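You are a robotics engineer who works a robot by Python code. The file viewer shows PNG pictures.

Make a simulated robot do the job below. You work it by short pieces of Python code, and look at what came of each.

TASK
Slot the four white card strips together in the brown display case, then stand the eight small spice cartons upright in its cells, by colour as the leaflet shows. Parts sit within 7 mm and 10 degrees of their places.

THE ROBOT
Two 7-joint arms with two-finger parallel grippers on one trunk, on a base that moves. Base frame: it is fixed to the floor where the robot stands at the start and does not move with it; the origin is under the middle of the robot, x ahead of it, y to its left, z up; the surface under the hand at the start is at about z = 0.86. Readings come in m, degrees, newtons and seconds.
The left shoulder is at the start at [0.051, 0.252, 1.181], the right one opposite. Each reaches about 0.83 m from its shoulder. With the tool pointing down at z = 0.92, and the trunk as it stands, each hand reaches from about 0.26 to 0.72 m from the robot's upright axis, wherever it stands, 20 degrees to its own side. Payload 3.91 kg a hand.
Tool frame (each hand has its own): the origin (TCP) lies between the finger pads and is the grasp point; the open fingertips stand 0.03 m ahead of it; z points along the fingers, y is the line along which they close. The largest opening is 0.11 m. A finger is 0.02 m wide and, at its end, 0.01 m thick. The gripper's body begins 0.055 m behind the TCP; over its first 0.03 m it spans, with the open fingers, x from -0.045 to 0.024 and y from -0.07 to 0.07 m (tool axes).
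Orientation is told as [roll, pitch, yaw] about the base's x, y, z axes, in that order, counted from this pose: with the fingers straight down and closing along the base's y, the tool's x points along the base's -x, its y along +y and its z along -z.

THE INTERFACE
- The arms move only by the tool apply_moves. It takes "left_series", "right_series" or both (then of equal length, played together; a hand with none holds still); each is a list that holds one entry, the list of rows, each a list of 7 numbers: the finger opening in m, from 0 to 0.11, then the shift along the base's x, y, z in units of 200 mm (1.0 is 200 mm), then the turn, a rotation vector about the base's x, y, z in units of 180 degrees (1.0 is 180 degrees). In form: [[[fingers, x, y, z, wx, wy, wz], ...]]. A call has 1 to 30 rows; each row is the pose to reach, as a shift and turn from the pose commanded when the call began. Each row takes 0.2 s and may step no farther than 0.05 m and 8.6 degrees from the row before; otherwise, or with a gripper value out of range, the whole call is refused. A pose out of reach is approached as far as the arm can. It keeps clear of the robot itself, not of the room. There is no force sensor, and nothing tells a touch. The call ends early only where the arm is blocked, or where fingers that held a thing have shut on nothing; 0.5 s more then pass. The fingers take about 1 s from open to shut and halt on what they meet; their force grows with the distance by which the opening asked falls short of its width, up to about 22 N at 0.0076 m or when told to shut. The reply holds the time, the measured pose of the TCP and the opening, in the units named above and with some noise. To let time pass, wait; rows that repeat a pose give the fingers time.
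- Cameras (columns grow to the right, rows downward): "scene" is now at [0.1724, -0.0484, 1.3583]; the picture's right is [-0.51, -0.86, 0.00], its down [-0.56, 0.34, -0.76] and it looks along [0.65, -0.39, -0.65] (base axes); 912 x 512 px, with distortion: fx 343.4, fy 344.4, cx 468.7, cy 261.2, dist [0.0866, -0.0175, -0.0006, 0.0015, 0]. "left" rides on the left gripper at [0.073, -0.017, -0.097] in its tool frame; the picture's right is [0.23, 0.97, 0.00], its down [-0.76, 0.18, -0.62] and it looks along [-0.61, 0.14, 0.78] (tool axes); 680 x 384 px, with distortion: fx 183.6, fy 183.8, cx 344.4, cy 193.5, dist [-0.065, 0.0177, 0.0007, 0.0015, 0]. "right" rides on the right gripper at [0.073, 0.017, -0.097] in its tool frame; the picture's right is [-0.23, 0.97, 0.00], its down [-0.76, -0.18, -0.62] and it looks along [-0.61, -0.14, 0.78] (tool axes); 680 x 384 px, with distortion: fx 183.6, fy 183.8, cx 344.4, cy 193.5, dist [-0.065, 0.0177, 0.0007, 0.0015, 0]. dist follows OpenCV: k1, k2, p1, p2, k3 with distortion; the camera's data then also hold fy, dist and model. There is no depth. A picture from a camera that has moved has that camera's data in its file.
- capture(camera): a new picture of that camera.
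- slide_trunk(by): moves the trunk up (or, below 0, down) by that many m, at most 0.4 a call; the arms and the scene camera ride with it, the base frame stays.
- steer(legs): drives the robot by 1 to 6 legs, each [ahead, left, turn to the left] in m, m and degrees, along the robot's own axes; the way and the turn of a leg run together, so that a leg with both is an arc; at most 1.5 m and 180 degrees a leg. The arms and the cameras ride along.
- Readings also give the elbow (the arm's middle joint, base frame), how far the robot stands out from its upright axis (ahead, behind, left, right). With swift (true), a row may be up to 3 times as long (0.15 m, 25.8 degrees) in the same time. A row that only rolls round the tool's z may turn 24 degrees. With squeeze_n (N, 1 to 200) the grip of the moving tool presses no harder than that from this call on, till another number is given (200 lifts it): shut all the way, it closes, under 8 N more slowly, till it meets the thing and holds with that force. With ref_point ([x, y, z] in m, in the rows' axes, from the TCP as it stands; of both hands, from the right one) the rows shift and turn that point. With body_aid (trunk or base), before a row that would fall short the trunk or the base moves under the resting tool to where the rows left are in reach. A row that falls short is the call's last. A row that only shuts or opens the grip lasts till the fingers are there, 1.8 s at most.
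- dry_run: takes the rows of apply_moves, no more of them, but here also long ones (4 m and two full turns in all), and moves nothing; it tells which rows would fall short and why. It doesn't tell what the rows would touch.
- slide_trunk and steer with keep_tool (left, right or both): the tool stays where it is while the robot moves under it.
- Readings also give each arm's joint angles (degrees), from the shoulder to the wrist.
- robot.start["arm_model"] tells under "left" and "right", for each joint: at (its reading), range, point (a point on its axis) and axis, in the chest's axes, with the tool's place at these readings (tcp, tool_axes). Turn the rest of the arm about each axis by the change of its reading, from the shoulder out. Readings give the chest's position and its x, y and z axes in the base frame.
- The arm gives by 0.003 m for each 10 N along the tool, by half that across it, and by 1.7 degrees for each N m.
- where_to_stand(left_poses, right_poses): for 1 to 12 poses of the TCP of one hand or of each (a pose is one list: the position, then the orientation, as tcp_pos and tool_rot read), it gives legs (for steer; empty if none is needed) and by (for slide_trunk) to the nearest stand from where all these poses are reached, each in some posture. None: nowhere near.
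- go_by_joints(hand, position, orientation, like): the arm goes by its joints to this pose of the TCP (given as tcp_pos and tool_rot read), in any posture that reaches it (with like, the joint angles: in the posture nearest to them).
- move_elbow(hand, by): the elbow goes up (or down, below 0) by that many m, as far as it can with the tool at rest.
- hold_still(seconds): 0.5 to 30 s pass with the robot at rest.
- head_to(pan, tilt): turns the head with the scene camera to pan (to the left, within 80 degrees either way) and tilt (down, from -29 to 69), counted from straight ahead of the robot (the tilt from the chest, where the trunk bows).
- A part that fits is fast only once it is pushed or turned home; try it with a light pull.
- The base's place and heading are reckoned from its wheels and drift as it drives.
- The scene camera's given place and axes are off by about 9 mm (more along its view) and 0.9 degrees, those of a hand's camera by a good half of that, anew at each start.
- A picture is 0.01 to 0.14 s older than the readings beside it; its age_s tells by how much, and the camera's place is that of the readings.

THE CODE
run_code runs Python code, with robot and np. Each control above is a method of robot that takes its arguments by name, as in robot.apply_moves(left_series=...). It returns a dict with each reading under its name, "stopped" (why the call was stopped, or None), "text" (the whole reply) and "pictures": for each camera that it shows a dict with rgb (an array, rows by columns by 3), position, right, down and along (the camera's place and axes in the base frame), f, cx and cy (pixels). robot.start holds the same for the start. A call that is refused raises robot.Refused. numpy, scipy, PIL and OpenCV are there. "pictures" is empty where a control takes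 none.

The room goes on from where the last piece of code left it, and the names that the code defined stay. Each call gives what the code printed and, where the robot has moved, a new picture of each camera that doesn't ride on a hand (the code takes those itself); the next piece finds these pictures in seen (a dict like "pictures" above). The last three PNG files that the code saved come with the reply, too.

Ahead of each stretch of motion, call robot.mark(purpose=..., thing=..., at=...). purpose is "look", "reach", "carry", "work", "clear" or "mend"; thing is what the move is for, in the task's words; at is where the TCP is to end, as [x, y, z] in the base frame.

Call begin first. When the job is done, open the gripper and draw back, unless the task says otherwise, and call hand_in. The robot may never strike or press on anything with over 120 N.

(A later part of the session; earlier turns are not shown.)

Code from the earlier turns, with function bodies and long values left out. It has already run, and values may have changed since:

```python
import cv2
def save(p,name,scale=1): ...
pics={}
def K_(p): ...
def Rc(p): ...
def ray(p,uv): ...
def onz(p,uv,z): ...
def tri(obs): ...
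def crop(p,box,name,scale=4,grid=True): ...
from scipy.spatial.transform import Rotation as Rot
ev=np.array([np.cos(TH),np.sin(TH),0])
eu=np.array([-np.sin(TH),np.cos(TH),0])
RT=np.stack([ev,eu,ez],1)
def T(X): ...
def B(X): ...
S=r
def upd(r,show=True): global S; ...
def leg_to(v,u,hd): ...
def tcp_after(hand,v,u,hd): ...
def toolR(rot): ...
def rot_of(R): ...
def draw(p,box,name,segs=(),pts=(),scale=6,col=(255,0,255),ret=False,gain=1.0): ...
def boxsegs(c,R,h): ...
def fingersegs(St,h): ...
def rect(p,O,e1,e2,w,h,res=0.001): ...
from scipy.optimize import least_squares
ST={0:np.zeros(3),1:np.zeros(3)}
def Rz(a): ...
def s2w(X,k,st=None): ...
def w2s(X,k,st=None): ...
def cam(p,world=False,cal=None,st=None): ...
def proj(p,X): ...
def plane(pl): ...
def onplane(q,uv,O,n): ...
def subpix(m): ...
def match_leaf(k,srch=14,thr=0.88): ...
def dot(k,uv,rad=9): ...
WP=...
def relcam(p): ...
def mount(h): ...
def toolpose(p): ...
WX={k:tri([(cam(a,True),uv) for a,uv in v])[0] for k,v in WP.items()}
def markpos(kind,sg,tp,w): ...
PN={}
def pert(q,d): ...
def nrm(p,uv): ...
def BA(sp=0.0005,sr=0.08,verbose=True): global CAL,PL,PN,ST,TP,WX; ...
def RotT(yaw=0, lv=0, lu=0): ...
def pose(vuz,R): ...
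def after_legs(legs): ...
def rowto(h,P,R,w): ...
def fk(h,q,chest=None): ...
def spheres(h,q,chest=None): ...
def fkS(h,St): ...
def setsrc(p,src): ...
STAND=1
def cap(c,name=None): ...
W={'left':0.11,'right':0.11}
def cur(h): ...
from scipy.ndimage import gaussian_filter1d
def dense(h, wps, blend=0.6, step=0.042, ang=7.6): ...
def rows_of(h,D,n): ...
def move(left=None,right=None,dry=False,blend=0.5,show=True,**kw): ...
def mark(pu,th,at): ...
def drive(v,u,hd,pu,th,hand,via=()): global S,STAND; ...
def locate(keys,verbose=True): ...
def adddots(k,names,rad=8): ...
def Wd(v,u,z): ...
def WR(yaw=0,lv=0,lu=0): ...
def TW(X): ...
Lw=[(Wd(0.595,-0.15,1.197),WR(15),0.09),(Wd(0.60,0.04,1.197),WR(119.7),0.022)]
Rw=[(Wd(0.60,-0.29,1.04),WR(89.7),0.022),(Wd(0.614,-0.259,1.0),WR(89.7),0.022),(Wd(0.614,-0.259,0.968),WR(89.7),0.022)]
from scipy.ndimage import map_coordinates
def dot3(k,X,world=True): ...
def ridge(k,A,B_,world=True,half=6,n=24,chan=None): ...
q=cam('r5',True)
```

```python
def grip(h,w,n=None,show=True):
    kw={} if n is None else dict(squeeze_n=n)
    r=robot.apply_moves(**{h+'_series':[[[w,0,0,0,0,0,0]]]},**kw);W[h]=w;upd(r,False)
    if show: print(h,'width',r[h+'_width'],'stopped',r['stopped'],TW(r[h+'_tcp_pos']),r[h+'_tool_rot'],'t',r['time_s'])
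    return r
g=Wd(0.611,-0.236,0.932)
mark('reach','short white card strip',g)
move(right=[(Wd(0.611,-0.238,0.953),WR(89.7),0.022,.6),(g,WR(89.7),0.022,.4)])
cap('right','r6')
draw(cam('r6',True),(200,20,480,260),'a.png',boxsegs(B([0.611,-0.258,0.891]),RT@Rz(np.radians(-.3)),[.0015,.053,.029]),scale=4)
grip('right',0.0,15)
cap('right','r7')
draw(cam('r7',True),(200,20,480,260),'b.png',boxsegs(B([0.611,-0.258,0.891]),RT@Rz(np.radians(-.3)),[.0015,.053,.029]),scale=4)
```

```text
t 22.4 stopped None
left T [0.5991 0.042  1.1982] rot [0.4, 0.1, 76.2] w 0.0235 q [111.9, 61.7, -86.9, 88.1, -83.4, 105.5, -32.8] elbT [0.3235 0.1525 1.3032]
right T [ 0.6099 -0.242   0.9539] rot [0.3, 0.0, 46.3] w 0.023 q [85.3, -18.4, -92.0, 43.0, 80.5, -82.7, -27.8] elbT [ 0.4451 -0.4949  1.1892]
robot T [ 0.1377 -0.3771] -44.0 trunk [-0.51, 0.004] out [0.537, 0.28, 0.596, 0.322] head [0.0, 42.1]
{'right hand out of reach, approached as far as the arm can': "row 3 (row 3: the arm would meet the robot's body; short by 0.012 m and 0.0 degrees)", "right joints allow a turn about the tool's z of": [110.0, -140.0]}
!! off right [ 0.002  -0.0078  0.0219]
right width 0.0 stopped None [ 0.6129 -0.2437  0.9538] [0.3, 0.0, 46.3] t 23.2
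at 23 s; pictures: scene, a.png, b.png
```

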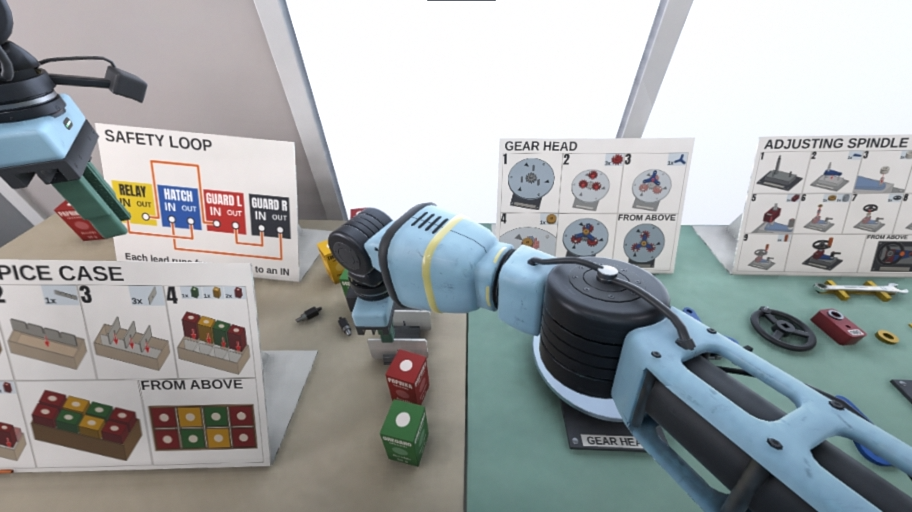

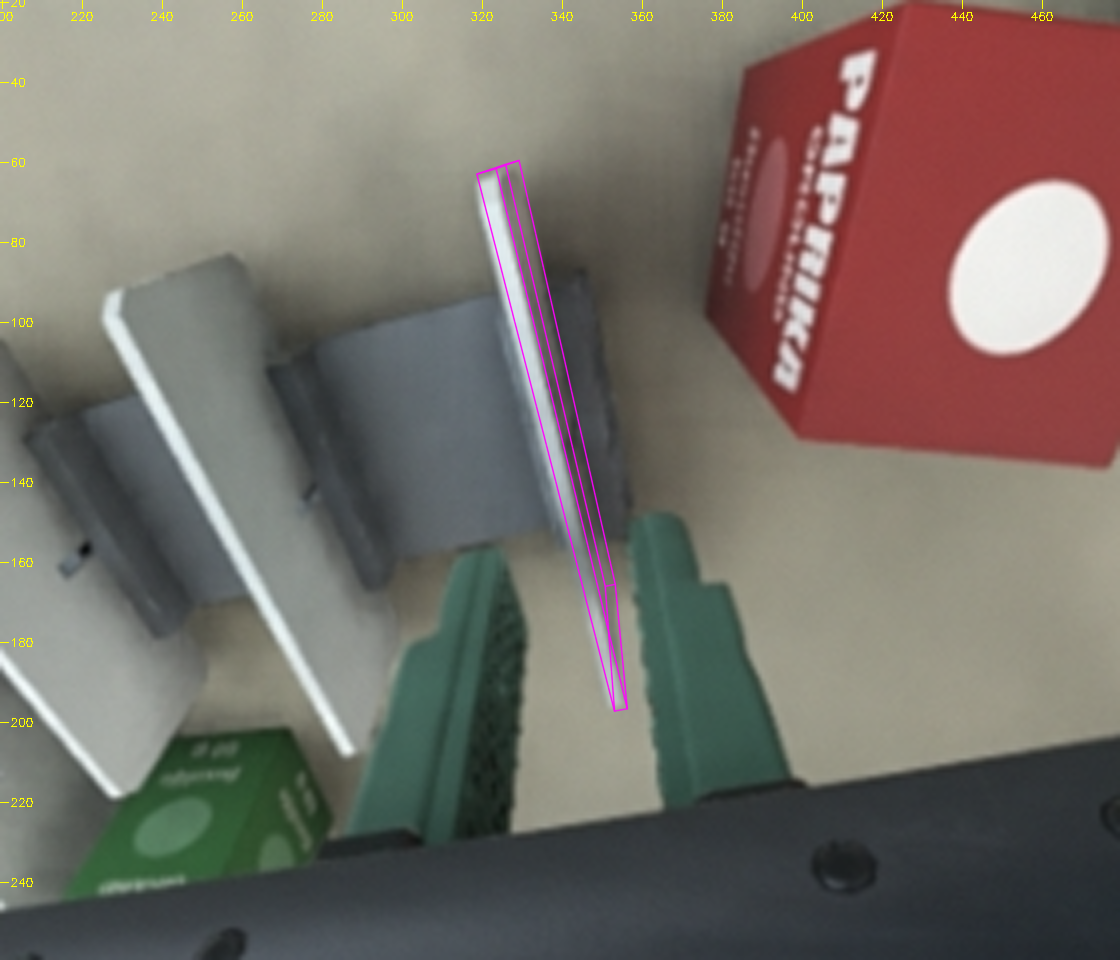

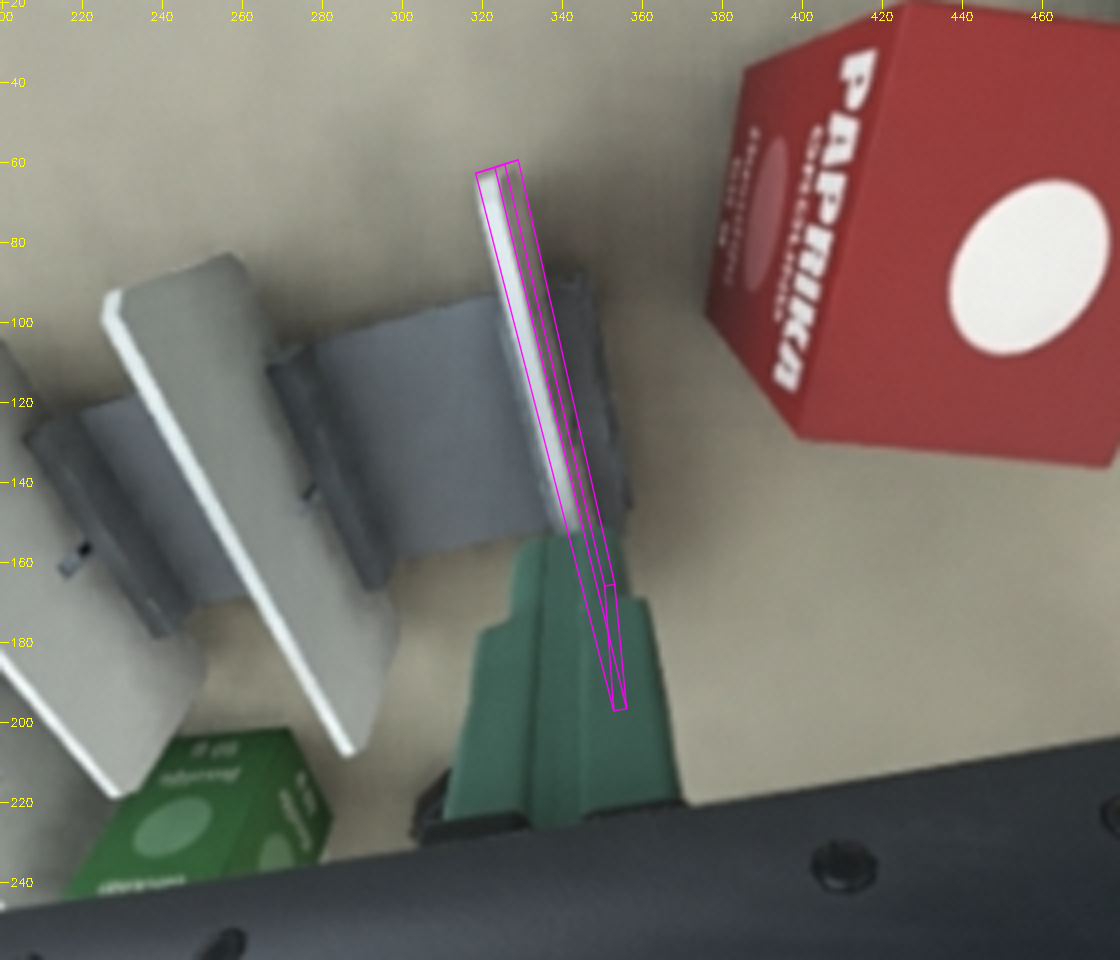

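```python
def go(left=None,right=None,show=True,**kw):
    import io,contextlib
    b=io.StringIO()
    with contextlib.redirect_stdout(b): ok=move(left,right,dry=True,blend=kw.get('blend',0.5))
    if not ok: raise RuntimeError('dry run: '+b.getvalue())
    r=move(left,right,show=show,**kw)
    if r['stopped'] or any('out of reach' in k for k in r): raise RuntimeError('move ended early')
    return r
def tip(v,u,z,R): return Wd(v,u,z)-0.03*R[:,2]
R=WR(89.7,0,-12);g=tip(0.611,-0.234,0.902,R)
if move(right=[(tip(0.611,-0.235,0.925,R),R,0.02),(g,R,0.02,.4)],dry=True):
    mark('mend','short white card strip',tip(0.611,-0.235,0.926,R))
    go(right=[(tip(0.611,-0.24,0.926,WR(89.7,0,-4)),WR(89.7,0,-4),0.02),(tip(0.611,-0.235,0.926,R),R,0.02)])
    assert S['right_width']>0.016
    mark('reach','short white card strip',g)
    go(right=[(g,R,None,.4)])
    grip('right',0.0,15)
    cap('right','r7')
    draw(cam('r7',True),(200,20,480,260),'b.png',boxsegs(B([0.611,-0.258,0.891]),RT@Rz(np.radians(-.3)),[.0015,.053,.029]),scale=5)
```

```text
5 rows: every row is in reach
t 24.3 stopped None
left T [0.599  0.0423 1.1981] rot [0.4, 0.1, 76.2] w 0.0235 q [111.9, 61.8, -86.9, 88.1, -83.4, 105.5, -32.8] elbT [0.3235 0.1525 1.3032]
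right T [ 0.6086 -0.2381  0.9564] rot [-0.4, -12.0, 46.5] w 0.0196 q [82.9, -9.4, -88.1, 56.4, 79.8, -74.3, -24.6] elbT [ 0.4553 -0.5447  1.1752]
robot T [ 0.1377 -0.377 ] -44.0 trunk [-0.51, 0.004] out [0.537, 0.28, 0.596, 0.315] head [0.0, 42.1]
{"right joints allow a turn about the tool's z of": [200.0, -140.0]}
t 25.4 stopped None
left T [0.5991 0.0423 1.1982] rot [0.4, 0.1, 76.2] w 0.0235 q [111.9, 61.7, -86.9, 88.1, -83.4, 105.5, -32.8] elbT [0.3235 0.1525 1.3032]
right T [ 0.607  -0.2395  0.9289] rot [0.3, -12.0, 46.3] w 0.0196 q [80.2, -10.3, -88.7, 53.5, 78.8, -72.5, -26.5] elbT [ 0.4499 -0.5435  1.1558]
robot T [ 0.1377 -0.3771] -44.0 trunk [-0.51, 0.004] out [0.537, 0.28, 0.596, 0.316] head [0.0, 42.1]
{"right joints allow a turn about the tool's z of": [200.0, -140.0]}
!! off right [-0.0009 -0.0011 -0.0024]
right width 0.0023 stopped None [ 0.6105 -0.2413  0.929 ] [0.2, -12.0, 46.3] t 26.5
at 27 s; pictures: scene, b.png
```

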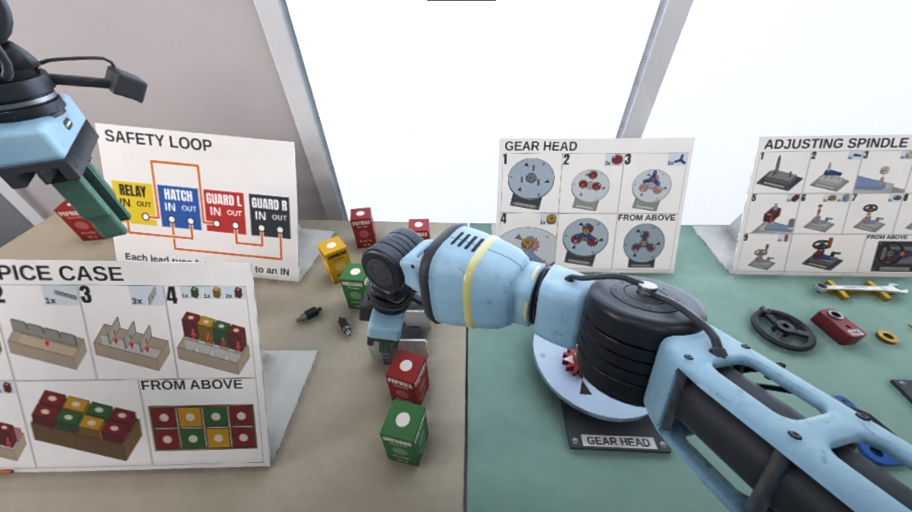

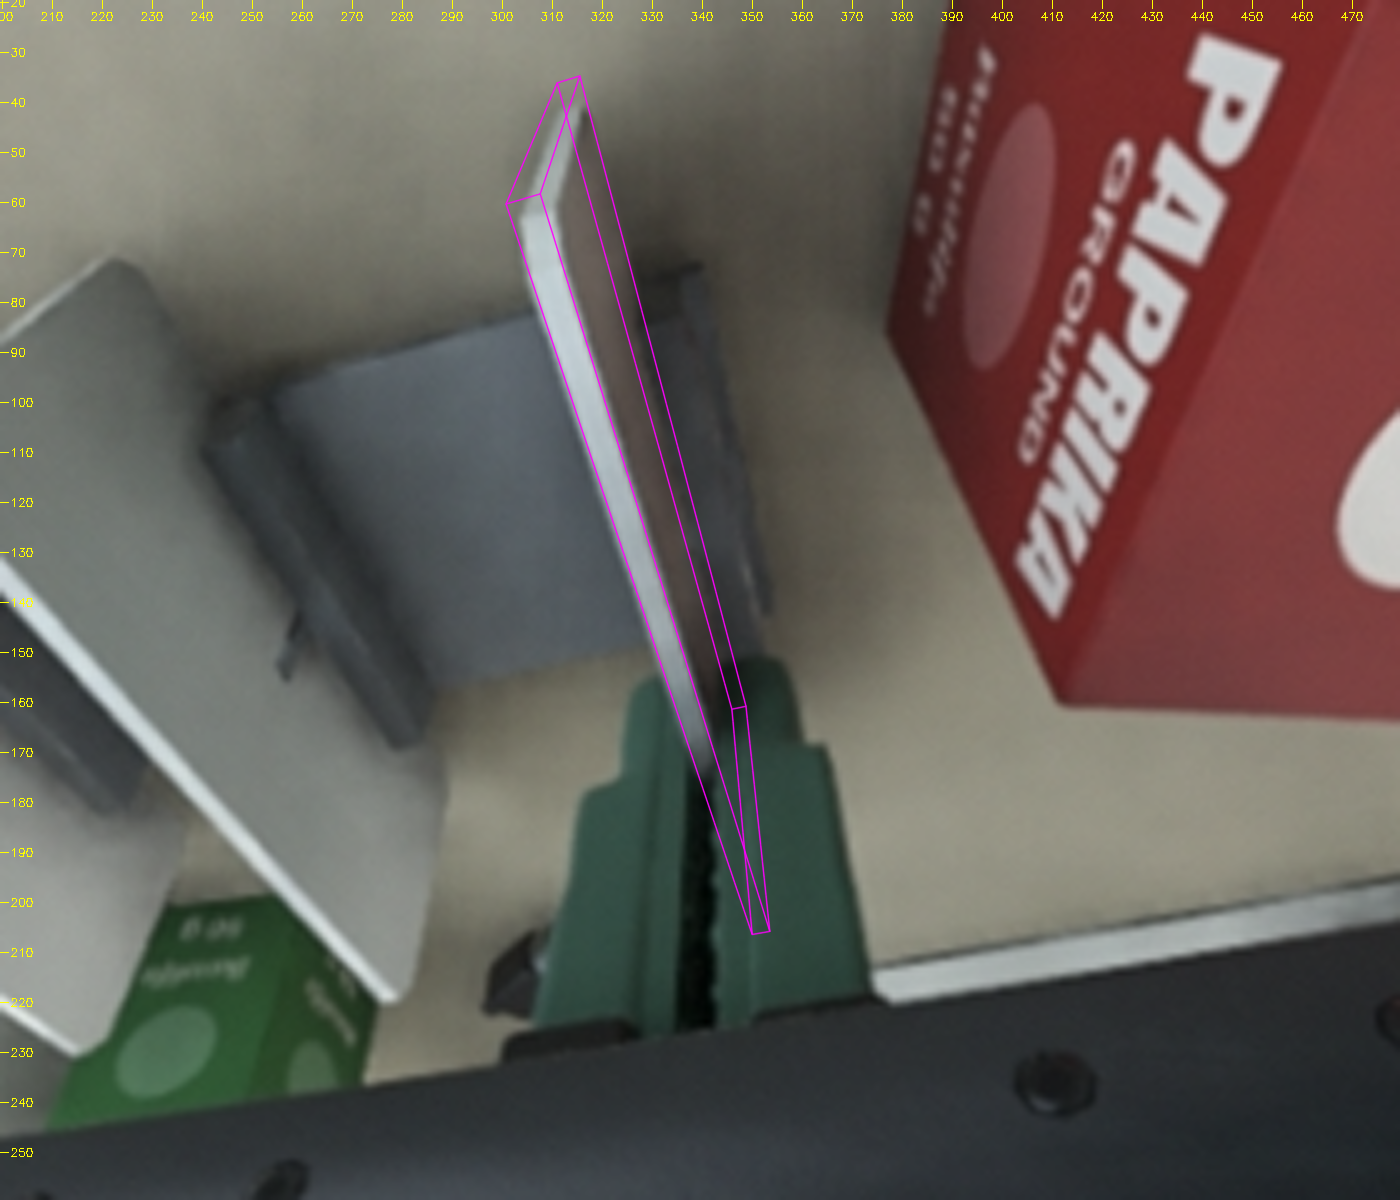

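```python
HELD={}
def sethold(h,cW,yaw):
    t,R=cur(h);c=Wd(*cW);Ro=Rz(-ST[STAND][2])@RT@Rz(np.radians(yaw))
    HELD[h]=((c-t)@R,R.T@Ro)
def toolfor(h,cW,yaw):
    c,Ro=HELD[h];R=Rz(-ST[STAND][2])@RT@Rz(np.radians(yaw))@Ro.T;return Wd(*cW)-R@c,R
def heldpose(h):
    t,R=cur(h);c,Ro=HELD[h];return TW(t+R@c),Rot.from_matrix(RT.T@Rz(ST[STAND][2])@R@Ro).as_euler('xyz',degrees=True)
def RB(x,y,z):
    a,b,h=S['robot x, y, heading'];return Rz(np.radians(h))@[x,y,z]+[a,b,0]
sethold('right',(0.611,-0.2575,0.891),-0.3)
t,R=cur('right');Rc_=toolfor('right',(0,0,0),-83.0)[1]
g=RB(0.36,-0.20,1.13)
mark('carry','short white card strip',g)
go(right=[(t+[0,0,0.03],R,None,.4),(t+[0,0,0.135],R,None),(g,Rc_,None)])
cap('right','r8');save(pics['r8'],'a.png',2)
if S['right_width']>0.001:
    drive(0.128,-0.44,-30.3,'reach','long white card strip','left')
    cap('left','l9');cap('scene','s9');cap('right','r9');save(pics['l9'],'b.png',2)
```

```text
t 30.5 stopped None
left T [0.5991 0.0425 1.198 ] rot [0.4, 0.1, 76.2] w 0.0235 q [112.1, 61.8, -86.8, 88.2, -83.4, 105.6, -32.7] elbT [0.3234 0.1532 1.3036]
right T [ 0.495  -0.5807  1.1315] rot [0.5, -12.1, -36.5] w 0.0025 q [96.9, 52.8, -76.1, 130.9, 86.7, -95.8, 70.0] elbT [ 0.3665 -0.8782  1.2595]
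robot T [ 0.1377 -0.377 ] -44.0 trunk [-0.51, 0.004] out [0.537, 0.28, 0.597, 0.569] head [0.0, 42.1]
{"right joints allow a turn about the tool's z of": [100.0, -240.0]}
t 32.8 stopped None
left T [ 0.7325 -0.3012  1.199 ] rot [0.3, 0.1, 46.7] w 0.0235 q [112.1, 61.8, -86.8, 88.2, -83.4, 105.6, -32.7] elbT [ 0.5497 -0.0691  1.3013]
right T [ 0.3369 -0.7919  1.1303] rot [0.4, -12.0, -66.0] w 0.0025 q [97.0, 52.6, -76.2, 130.8, 86.6, -95.9, 70.1] elbT [ 0.0827 -0.9854  1.2617]
robot T [ 0.1263 -0.4396] -73.0 trunk [-0.51, 0.005] out [0.537, 0.28, 0.596, 0.569] head [0.0, 42.1]
at 33 s; pictures: scene, a.png, b.png
```

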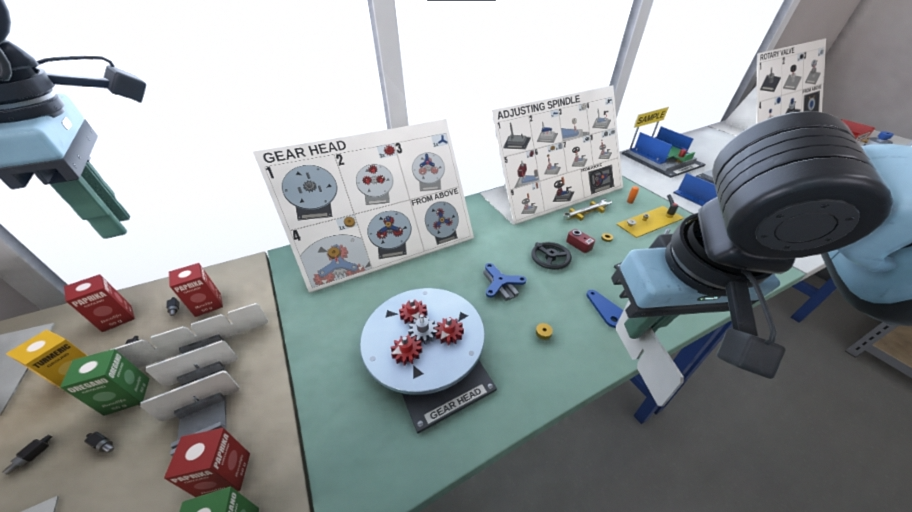

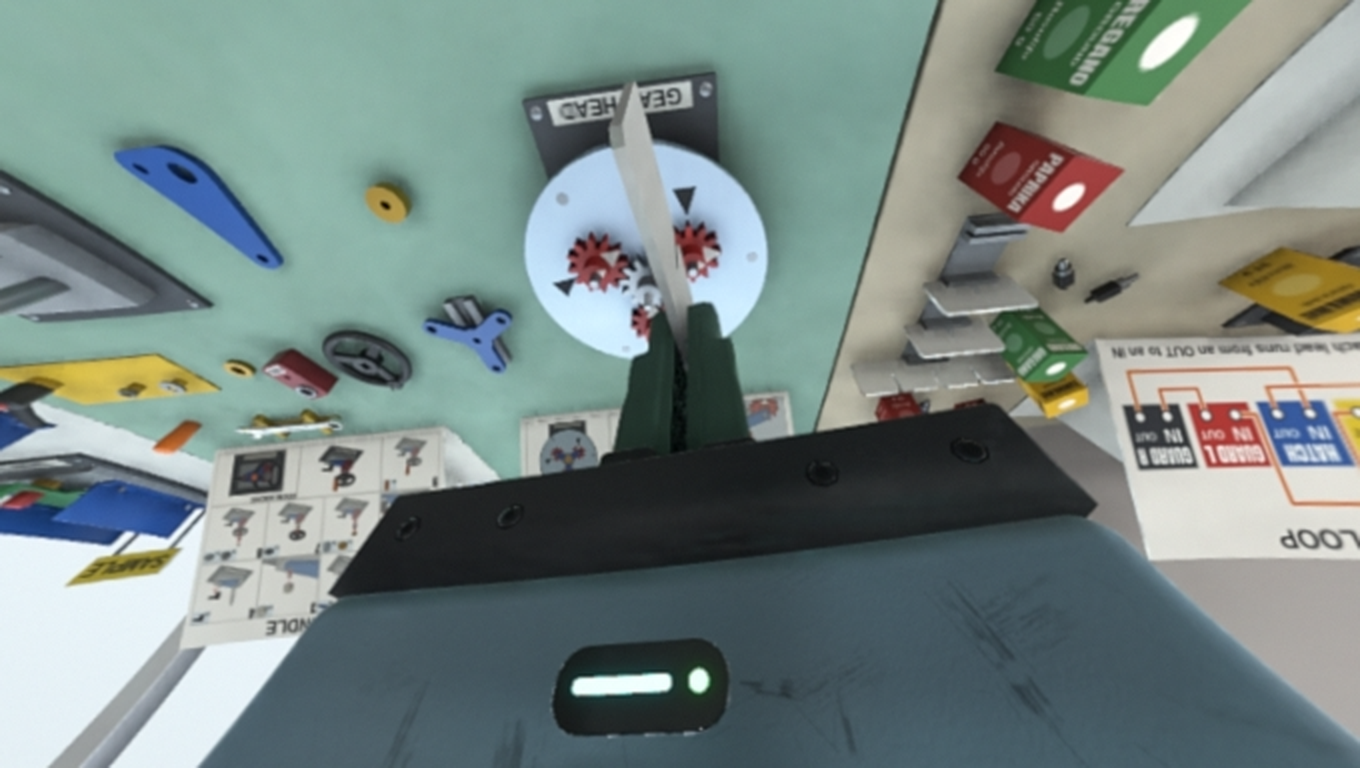

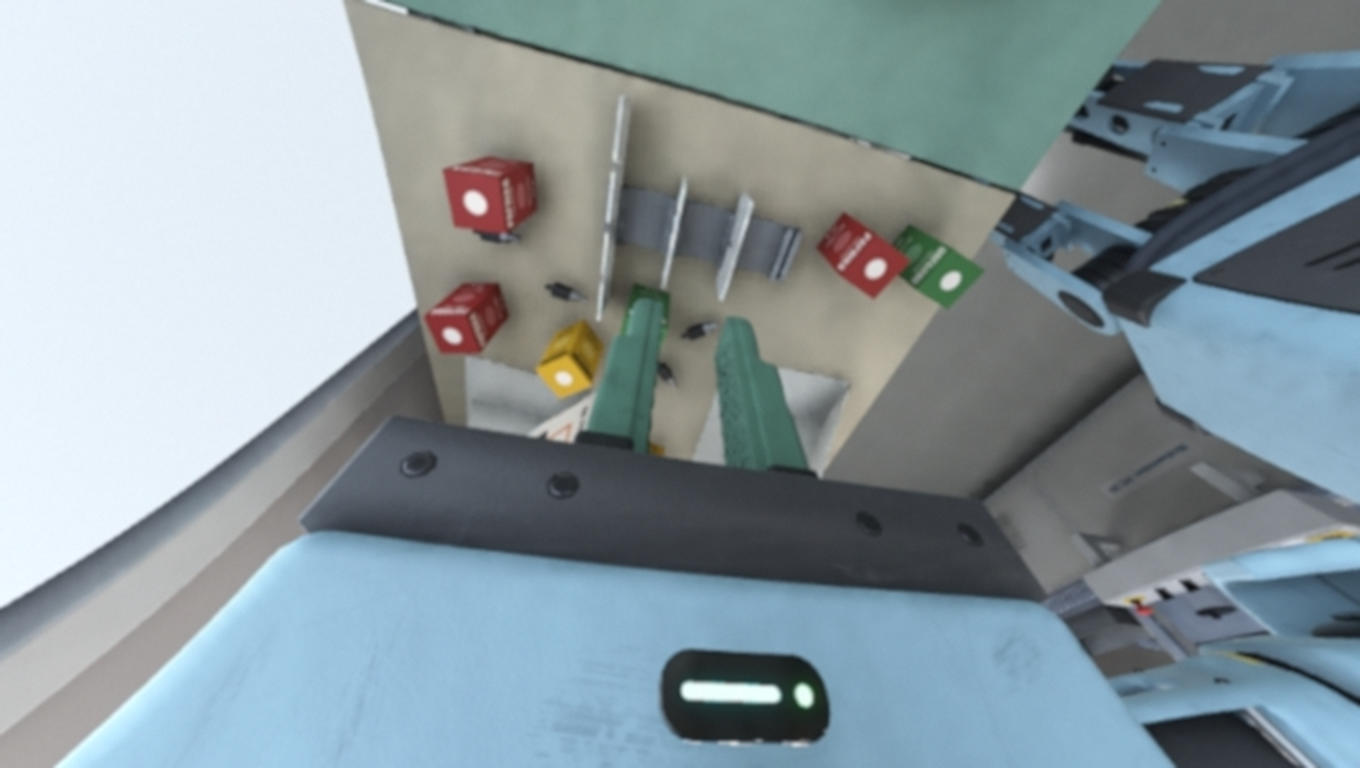

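```python
def locate_dots(obs):
    k=pics[obs[0][0]]['stand'];D=[]
    for a,names in obs:
        for nme in names:
            uv,X,dia=dot3(a,WX[nme]);uv,X,dia=dot3(a,X)
            if 17<dia<21.5: D.append((a,nme,uv))
            else: print('skip',a,nme,dia)
    def f(x):
        st=dict(ST);st[k]=x
        return np.concatenate([proj(cam(a,True,None,st),WX[n_])[0]-uv for a,n_,uv in D])
    o=least_squares(f,ST[k],x_scale=0.001,loss='soft_l1',f_scale=0.5);ST[k]=o.x
    print('stand',k,len(D),'shift',T([*ST[k][:2],0])[:2],'deg',np.degrees(ST[k][2]).round(2),'rms',np.sqrt((o.fun**2).mean()).round(2))
    return D
D=locate_dots([('l9',['G1','R1','R3','Y1']),('s9',['R1','G2','R3','Y1'])])
for a,n_,uv in D: WP[n_].append((a,uv))
WX['R2']=onz(cam('l9',True),[(226,168)],0.95)[0];WP['R2']=[(k,dot3(k,WX['R2'])[0]) for k in ['l9','s9','r3','s2']]
BA(0.0004,0.06)
def chest(St=None):
    St=St or S;return np.array(St['chest position']),np.array(St['chest axes']).T
def simik(h,q,targets,ch):
    q=np.array(q,float);out=[]
    for P1,R1 in targets:
        t0,R0_,_,_=fk(h,q,ch);rv=Rot.from_matrix(R1@R0_.T).as_rotvec();n=int(max(np.linalg.norm(P1-t0)/0.02,np.linalg.norm(rv)/0.1))+1
        for i in range(1,n+1):
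            Pg=t0+(P1-t0)*i/n;Rg=Rot.from_rotvec(rv*i/n).as_matrix()@R0_
            for it in range(4):
                t,R,P,A=fk(h,q,ch);J=np.r_[np.cross(A,t-P).T,A.T*.2];e=np.r_[Pg-t,Rot.from_matrix(Rg@R.T).as_rotvec()*.2]
                q+=np.degrees(J.T@np.linalg.solve(J@J.T+1e-5*np.eye(6),e))
            out.append(q.copy())
    return out
for h,a,b in [('right','r4','r5'),('right','r2','r3'),('left','l4','l5'),('right','r7','r8')]:
    A_,B_=pics[a]['S'],pics[b]['S'];q=simik(h,A_[h+'_joint angles'],[(np.array(B_[h+'_tcp_pos']),toolR(B_[h+'_tool_rot']))],chest(A_))[-1]
    print(q.round(0),B_[h+'_joint angles'],T(fk(h,q,chest(A_))[2][3]),T(B_[h+'_elbow']))
LEAF=[(0.434,-0.102,0.320,0.586,1.128),(0.795,-0.022,0.40,0.95,1.13),(0.85,-0.87,-0.45,1.0,1.13)]
def leafd(X):
    v,u,z=X;ds=[]
    for v0,u0,u1,v1,z1 in LEAF:
        d=np.array([v1-v0,z1-0.86]);f=np.clip(((v-v0)*d[0]+(z-.86)*d[1])/(d@d),0,1)
        ds.append(np.linalg.norm([v-v0-f*d[0],z-.86-f*d[1],u-np.clip(u,u0,u1)]))
    return min(ds)
def handpts(t,R,w=0.06):
    o=[(t+R@[x,y,z],0.0) for x in(-.045,.024) for y in(-.06,-.03,0,.03,.06) for z in(-.055,-.08,-.105)]
    o+=[(t+R@[0,s*(w/2+.006),z],0.012) for s in(-1,1) for z in(.02,-.01,-.045)]
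    o+=[(t+R@[.078,s*.012,-.108],0.025) for s in(-1,1)]+[(t+R@[0,0,-.13],0.04)]
    return o
def clear(h,wps):
    Rl=cur(h)[1];tg=[]
    for w in wps: Rl=Rl if w[1] is None else w[1];tg.append((np.array(w[0]),Rl))
    qs=simik(h,S[h+'_joint angles'],tg,chest())
    da=[min(leafd(TW(c))-r for c,r in spheres(h,q)) for q in qs];dh=[min(leafd(TW(c))-r for c,r in handpts(*fk(h,q)[:2])) for q in qs]
    print(h,'leaflet clearance arm %.3f (end %.3f) hand %.3f'%(min(da),da[-1],min(dh)),'q',qs[-1].round(0),'elbow',TW(fk(h,qs[-1])[2][3]))
    return min(min(da),min(dh))
def clearnow():
    for h in ['left','right']: print(h,'now arm %.3f hand %.3f'%(min(leafd(TW(c))-r for c,r in spheres(h,S[h+'_joint angles'])),min(leafd(TW(c))-r for c,r in handpts(*cur(h)))))
q=cam('l9',True);o=ridge('l9',B([0.809,-0.35,0.921]),B([0.809,-0.18,0.921]),half=3,n=7);print(T(onz(q,(o[:,:2]+o[:,2:4])/2,0.921))[:,0])
for lu in (0,-12):
    R=WR(89.7,0,lu);wp=[(tip(0.809,-0.2575,0.99,R),R),(tip(0.809,-0.2575,0.90,R),R)];clear('left',wp);move(left=wp,dry=True)
draw(q,(270,35,350,175),'a.png',scale=9)
```

```text
stand 3 8 shift [ 0.0043 -0.0022] deg 0.27 rms 0.63
cost 139.93189540532632 {'Ll2': 0.25, 'Ll4': 0.35, 'Lleft0': 0.43, 'Lr2': 0.33, 'Lright0': 0.38, 'Ls1': 0.41, 'Ls3': 0.14, 'Ls4': 0.3, 'Ls5': 0.26, 'Lscene0': 0.27, 'WG1': 0.39, 'WR1': 0.3, 'WG2': 0.43, 'WR3': 0.35, 'WY1': 0.65, 'WR2': 0.25, 'tm': 0.4, 'cal': 1.03, 'tp': 0.23, 'st': 0.05, 'pn': 0.48}
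scene [1.6199 0.3606 1.1713] [ 0.0588  0.232  -0.8915] sd [0.5 0.9 0.7] [0.06 0.06 0.05]
left [-0.0905  2.0262  1.5563] [-0.1324 -0.245   0.6086] sd [0.2 0.7 0.8] [0.07 0.06 0.05]
right [-0.4047  4.4849  2.397 ] [ 0.5197  0.5114 -0.246 ] sd [0.2 0.7 0.8] [0.07 0.06 0.06]
PL 0.43371469912769917 [-0.2257 29.9296] TP [ 0.0224 -0.0638  0.0251  0.0458  0.0085  0.005   0.0302  0.0239  0.0065
 -0.0877]
{1: (array([0., 0.]), np.float64(0.0)), 0: (array([0.0019, 0.0019]), np.float64(-0.48)), 2: (array([ 0.003 , -0.0013]), np.float64(-0.07)), 3: (array([ 0.0037, -0.0015]), np.float64(0.14))}
{'G1': array([ 0.4624, -0.2945,  0.9497]), 'R1': array([ 0.5444, -0.2869,  0.95  ]), 'G2': array([ 0.7546, -0.1556,  0.9508]), 'R3': array([ 0.9189, -0.2646,  0.9505]), 'Y1': array([ 0.8376, -0.0841,  0.95  ]), 'R2': array([ 0.9609, -0.118 ,  0.9505])}
[ 87. -14. -91.  50.  81. -84. -26.] [87.0, -14.2, -91.6, 49.7, 81.4, -84.0, -25.6] [ 0.4519 -0.5197  1.1957] [ 0.4547 -0.5181  1.1962]
[  89.   21.  -70.  105.   86. -108.   -8.] [99.2, 23.0, -81.4, 104.7, 93.1, -98.3, -8.1] [ 0.3205 -0.5957  1.2185] [ 0.3179 -0.611   1.2672]
[ 95.  59. -63.  88. -92. 114. -32.] [111.9, 61.8, -87.0, 88.0, -83.4, 105.5, -32.8] [0.3374 0.1478 1.2619] [0.3227 0.1518 1.302 ]
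[ 95.  52. -74. 131.  86. -97.  70.] [96.9, 52.8, -76.1, 130.9, 86.7, -95.8, 70.0] [ 0.3667 -0.8755  1.2524] [ 0.3665 -0.8782  1.2595]
[0.8062 0.8064 0.8064 0.8066 0.8068 0.8039 0.8075]
left leaflet clearance arm 0.025 (end 0.025) hand 0.135 q [ 86.  57. -95.  67. -90.  73. -51.] elbow [ 0.5631 -0.0938  1.2095]
9 rows: every row is in reach
left leaflet clearance arm 0.026 (end 0.026) hand 0.110 q [ 88.  51. -99.  65. -98.  80. -45.] elbow [ 0.5749 -0.1256  1.2095]
9 rows: every row is in reach
at 33 s; pictures: scene, a.png
```

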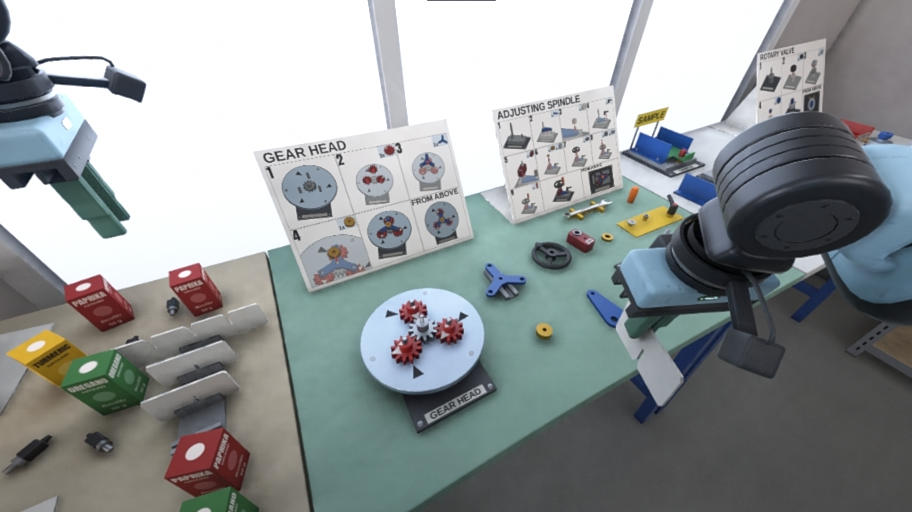

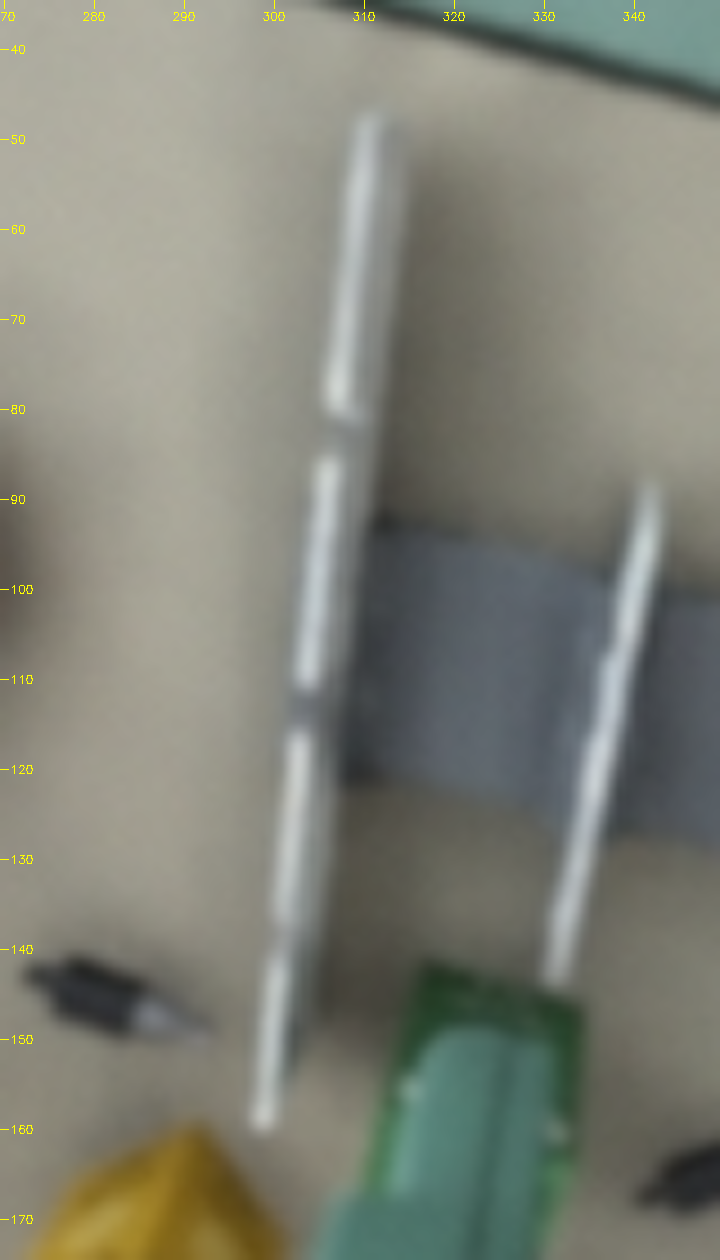

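```python
q=cam('l9',True);print(T(onz(q,[(306.5,83),(303.2,113.4),(300.6,139),(298.8,160)],0.921)))
R=WR(89.7);g=tip(0.8075,-0.2575,0.94,R)
mark('reach','long white card strip',g)
upd(robot.move_elbow(hand='left',by=0.045))
wp=[(tip(0.8075,-0.2575,0.99,R),R),(g,R)]
if clear('left',wp+[(tip(0.8075,-0.2575,0.90,R),R)])>0.04:
    go(left=wp);clearnow()
    cap('left','l10');cap('scene','s10')
    q=cam('l10',True)
    for a,b in [(-0.35,-0.325),(-0.30,-0.27),(-0.245,-0.215)]:
        o=ridge('l10',B([0.8075,a,0.921]),B([0.8075,b,0.921]),half=3,n=3);print(T(onz(q,(o[:,:2]+o[:,2:4])/2,0.921))[:,0])
    draw(q,(270,0,420,250),'a.png',pts=[B([0.8075,-0.2575+d,0.921]) for d in(-.055,0,.055)],scale=6)
```

```text
[[ 0.8063 -0.3122  0.921 ]
 [ 0.8069 -0.2579  0.921 ]
 [ 0.8073 -0.204   0.921 ]
 [ 0.8072 -0.1528  0.921 ]]
t 34.0 stopped None
left T [ 0.7326 -0.3012  1.1988] rot [0.3, 0.1, 46.7] w 0.0235 q [127.8, 60.7, -109.0, 88.2, -75.8, 97.6, -34.2] elbT [ 0.5404 -0.0651  1.3411]
right T [ 0.337  -0.7916  1.1306] rot [0.3, -12.1, -65.9] w 0.0025 q [97.0, 52.6, -76.2, 130.9, 86.7, -95.9, 70.1] elbT [ 0.0818 -0.9875  1.2601]
robot T [ 0.1264 -0.4397] -73.0 trunk [-0.51, 0.005] out [0.537, 0.28, 0.599, 0.568] head [0.0, 42.1]
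left leaflet clearance arm 0.054 (end 0.054) hand 0.136 q [  98.   56. -116.   67.  -80.   66.  -51.] elbow [ 0.57   -0.1018  1.2411]
t 36.2 stopped None
left T [ 0.8057 -0.2566  0.9692] rot [-0.1, -0.1, 46.2] w 0.0235 q [102.4, 57.2, -116.0, 70.1, -79.8, 69.9, -50.2] elbT [ 0.5612 -0.0913  1.26  ]
right T [ 0.337  -0.7918  1.1304] rot [0.3, -12.1, -65.9] w 0.0025 q [96.9, 52.6, -76.3, 130.8, 86.6, -95.8, 70.0] elbT [ 0.0818 -0.9875  1.2601]
robot T [ 0.1264 -0.4397] -73.0 trunk [-0.51, 0.005] out [0.577, 0.28, 0.589, 0.568] head [0.0, 42.1]
{"left joints allow a turn about the tool's z of": [120.0, -220.0]}
left now arm 0.072 hand 0.150
right now arm 0.639 hand 0.539
[0.8064 0.8065 0.8065]
[0.8069 0.8068 0.8082]
[0.8093 0.8095 0.8093]
at 36 s; pictures: scene, a.png
```

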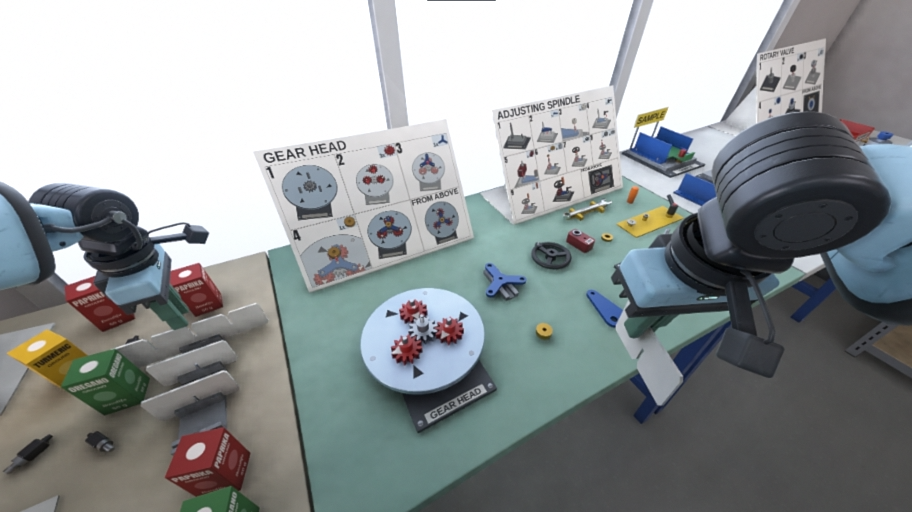

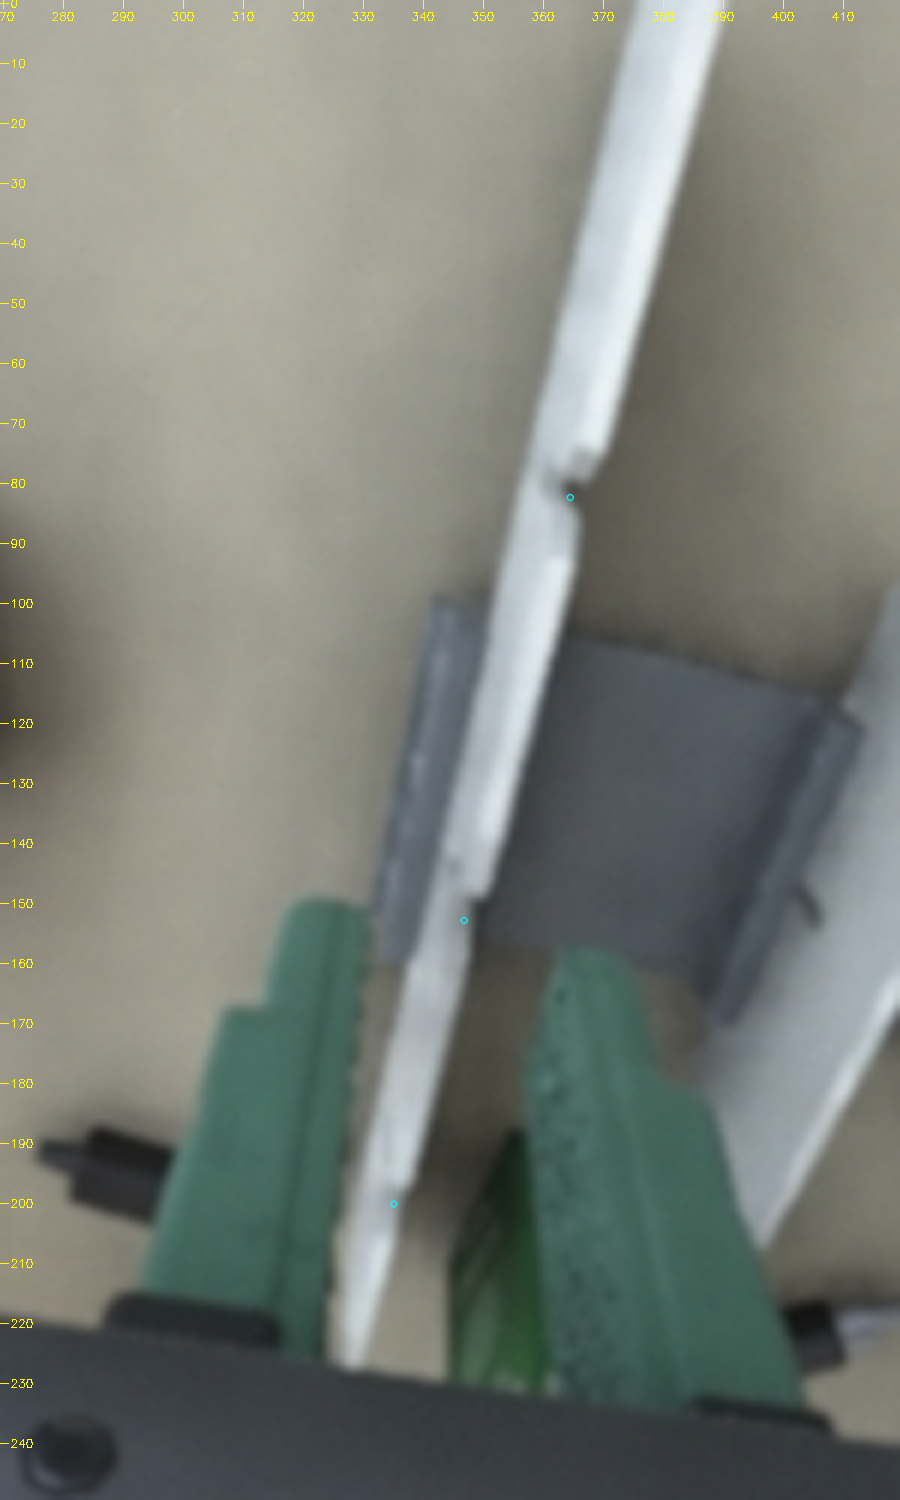

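```python
q=cam('l10',True);print(T(onz(q,[(368.5,74),(363,92.3),(349,149),(336.5,197)],0.921)))
R=WR(89.7);g=tip(0.807,-0.257,0.900,R)
mark('reach','long white card strip',g)
go(left=[(g,R,None,.5)]);clearnow()
if np.linalg.norm(cur('left')[0]-g)<0.003:
    grip('left',0.0,15)
    cap('left','l11');cap('scene','s11')
    q=cam('l11',True)
    draw(q,(270,0,420,250),'a.png',boxsegs(B([0.807,-0.257,0.892]),RT@Rz(np.radians(-.3)),[.0015,.107,.029]),pts=[B([0.807,-0.257+d,0.921]) for d in(-.054,0,.054)],scale=6)
    draw(cam('s11',True),(100,280,280,400),'b.png',boxsegs(B([0.807,-0.257,0.892]),RT@Rz(np.radians(-.3)),[.0015,.107,.029]),pts=[B([0.807,-0.257+d,0.921]) for d in(-.054,0,.054)],scale=8)
```

```text
[[ 0.8063 -0.318   0.921 ]
 [ 0.8068 -0.3062  0.921 ]
 [ 0.8065 -0.2615  0.921 ]
 [ 0.8069 -0.2071  0.921 ]]
t 37.4 stopped None
left T [ 0.8014 -0.257   0.9303] rot [-0.1, -0.1, 46.2] w 0.0235 q [97.5, 55.9, -115.9, 68.2, -80.0, 65.5, -50.4] elbT [ 0.5626 -0.1018  1.2384]
right T [ 0.3369 -0.7917  1.1305] rot [0.3, -12.1, -65.9] w 0.0025 q [96.9, 52.6, -76.3, 130.8, 86.6, -95.8, 70.0] elbT [ 0.0818 -0.9875  1.2601]
robot T [ 0.1264 -0.4397] -73.0 trunk [-0.51, 0.005] out [0.574, 0.28, 0.585, 0.568] head [0.0, 42.1]
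{"left joints allow a turn about the tool's z of": [120.0, -220.0]}
left now arm 0.053 hand 0.138
right now arm 0.639 hand 0.540
left width 0.0025 stopped None [ 0.8054 -0.2568  0.9283] [0.1, 0.4, 46.2] t 38.4
at 38 s; pictures: scene, a.png, b.png
```

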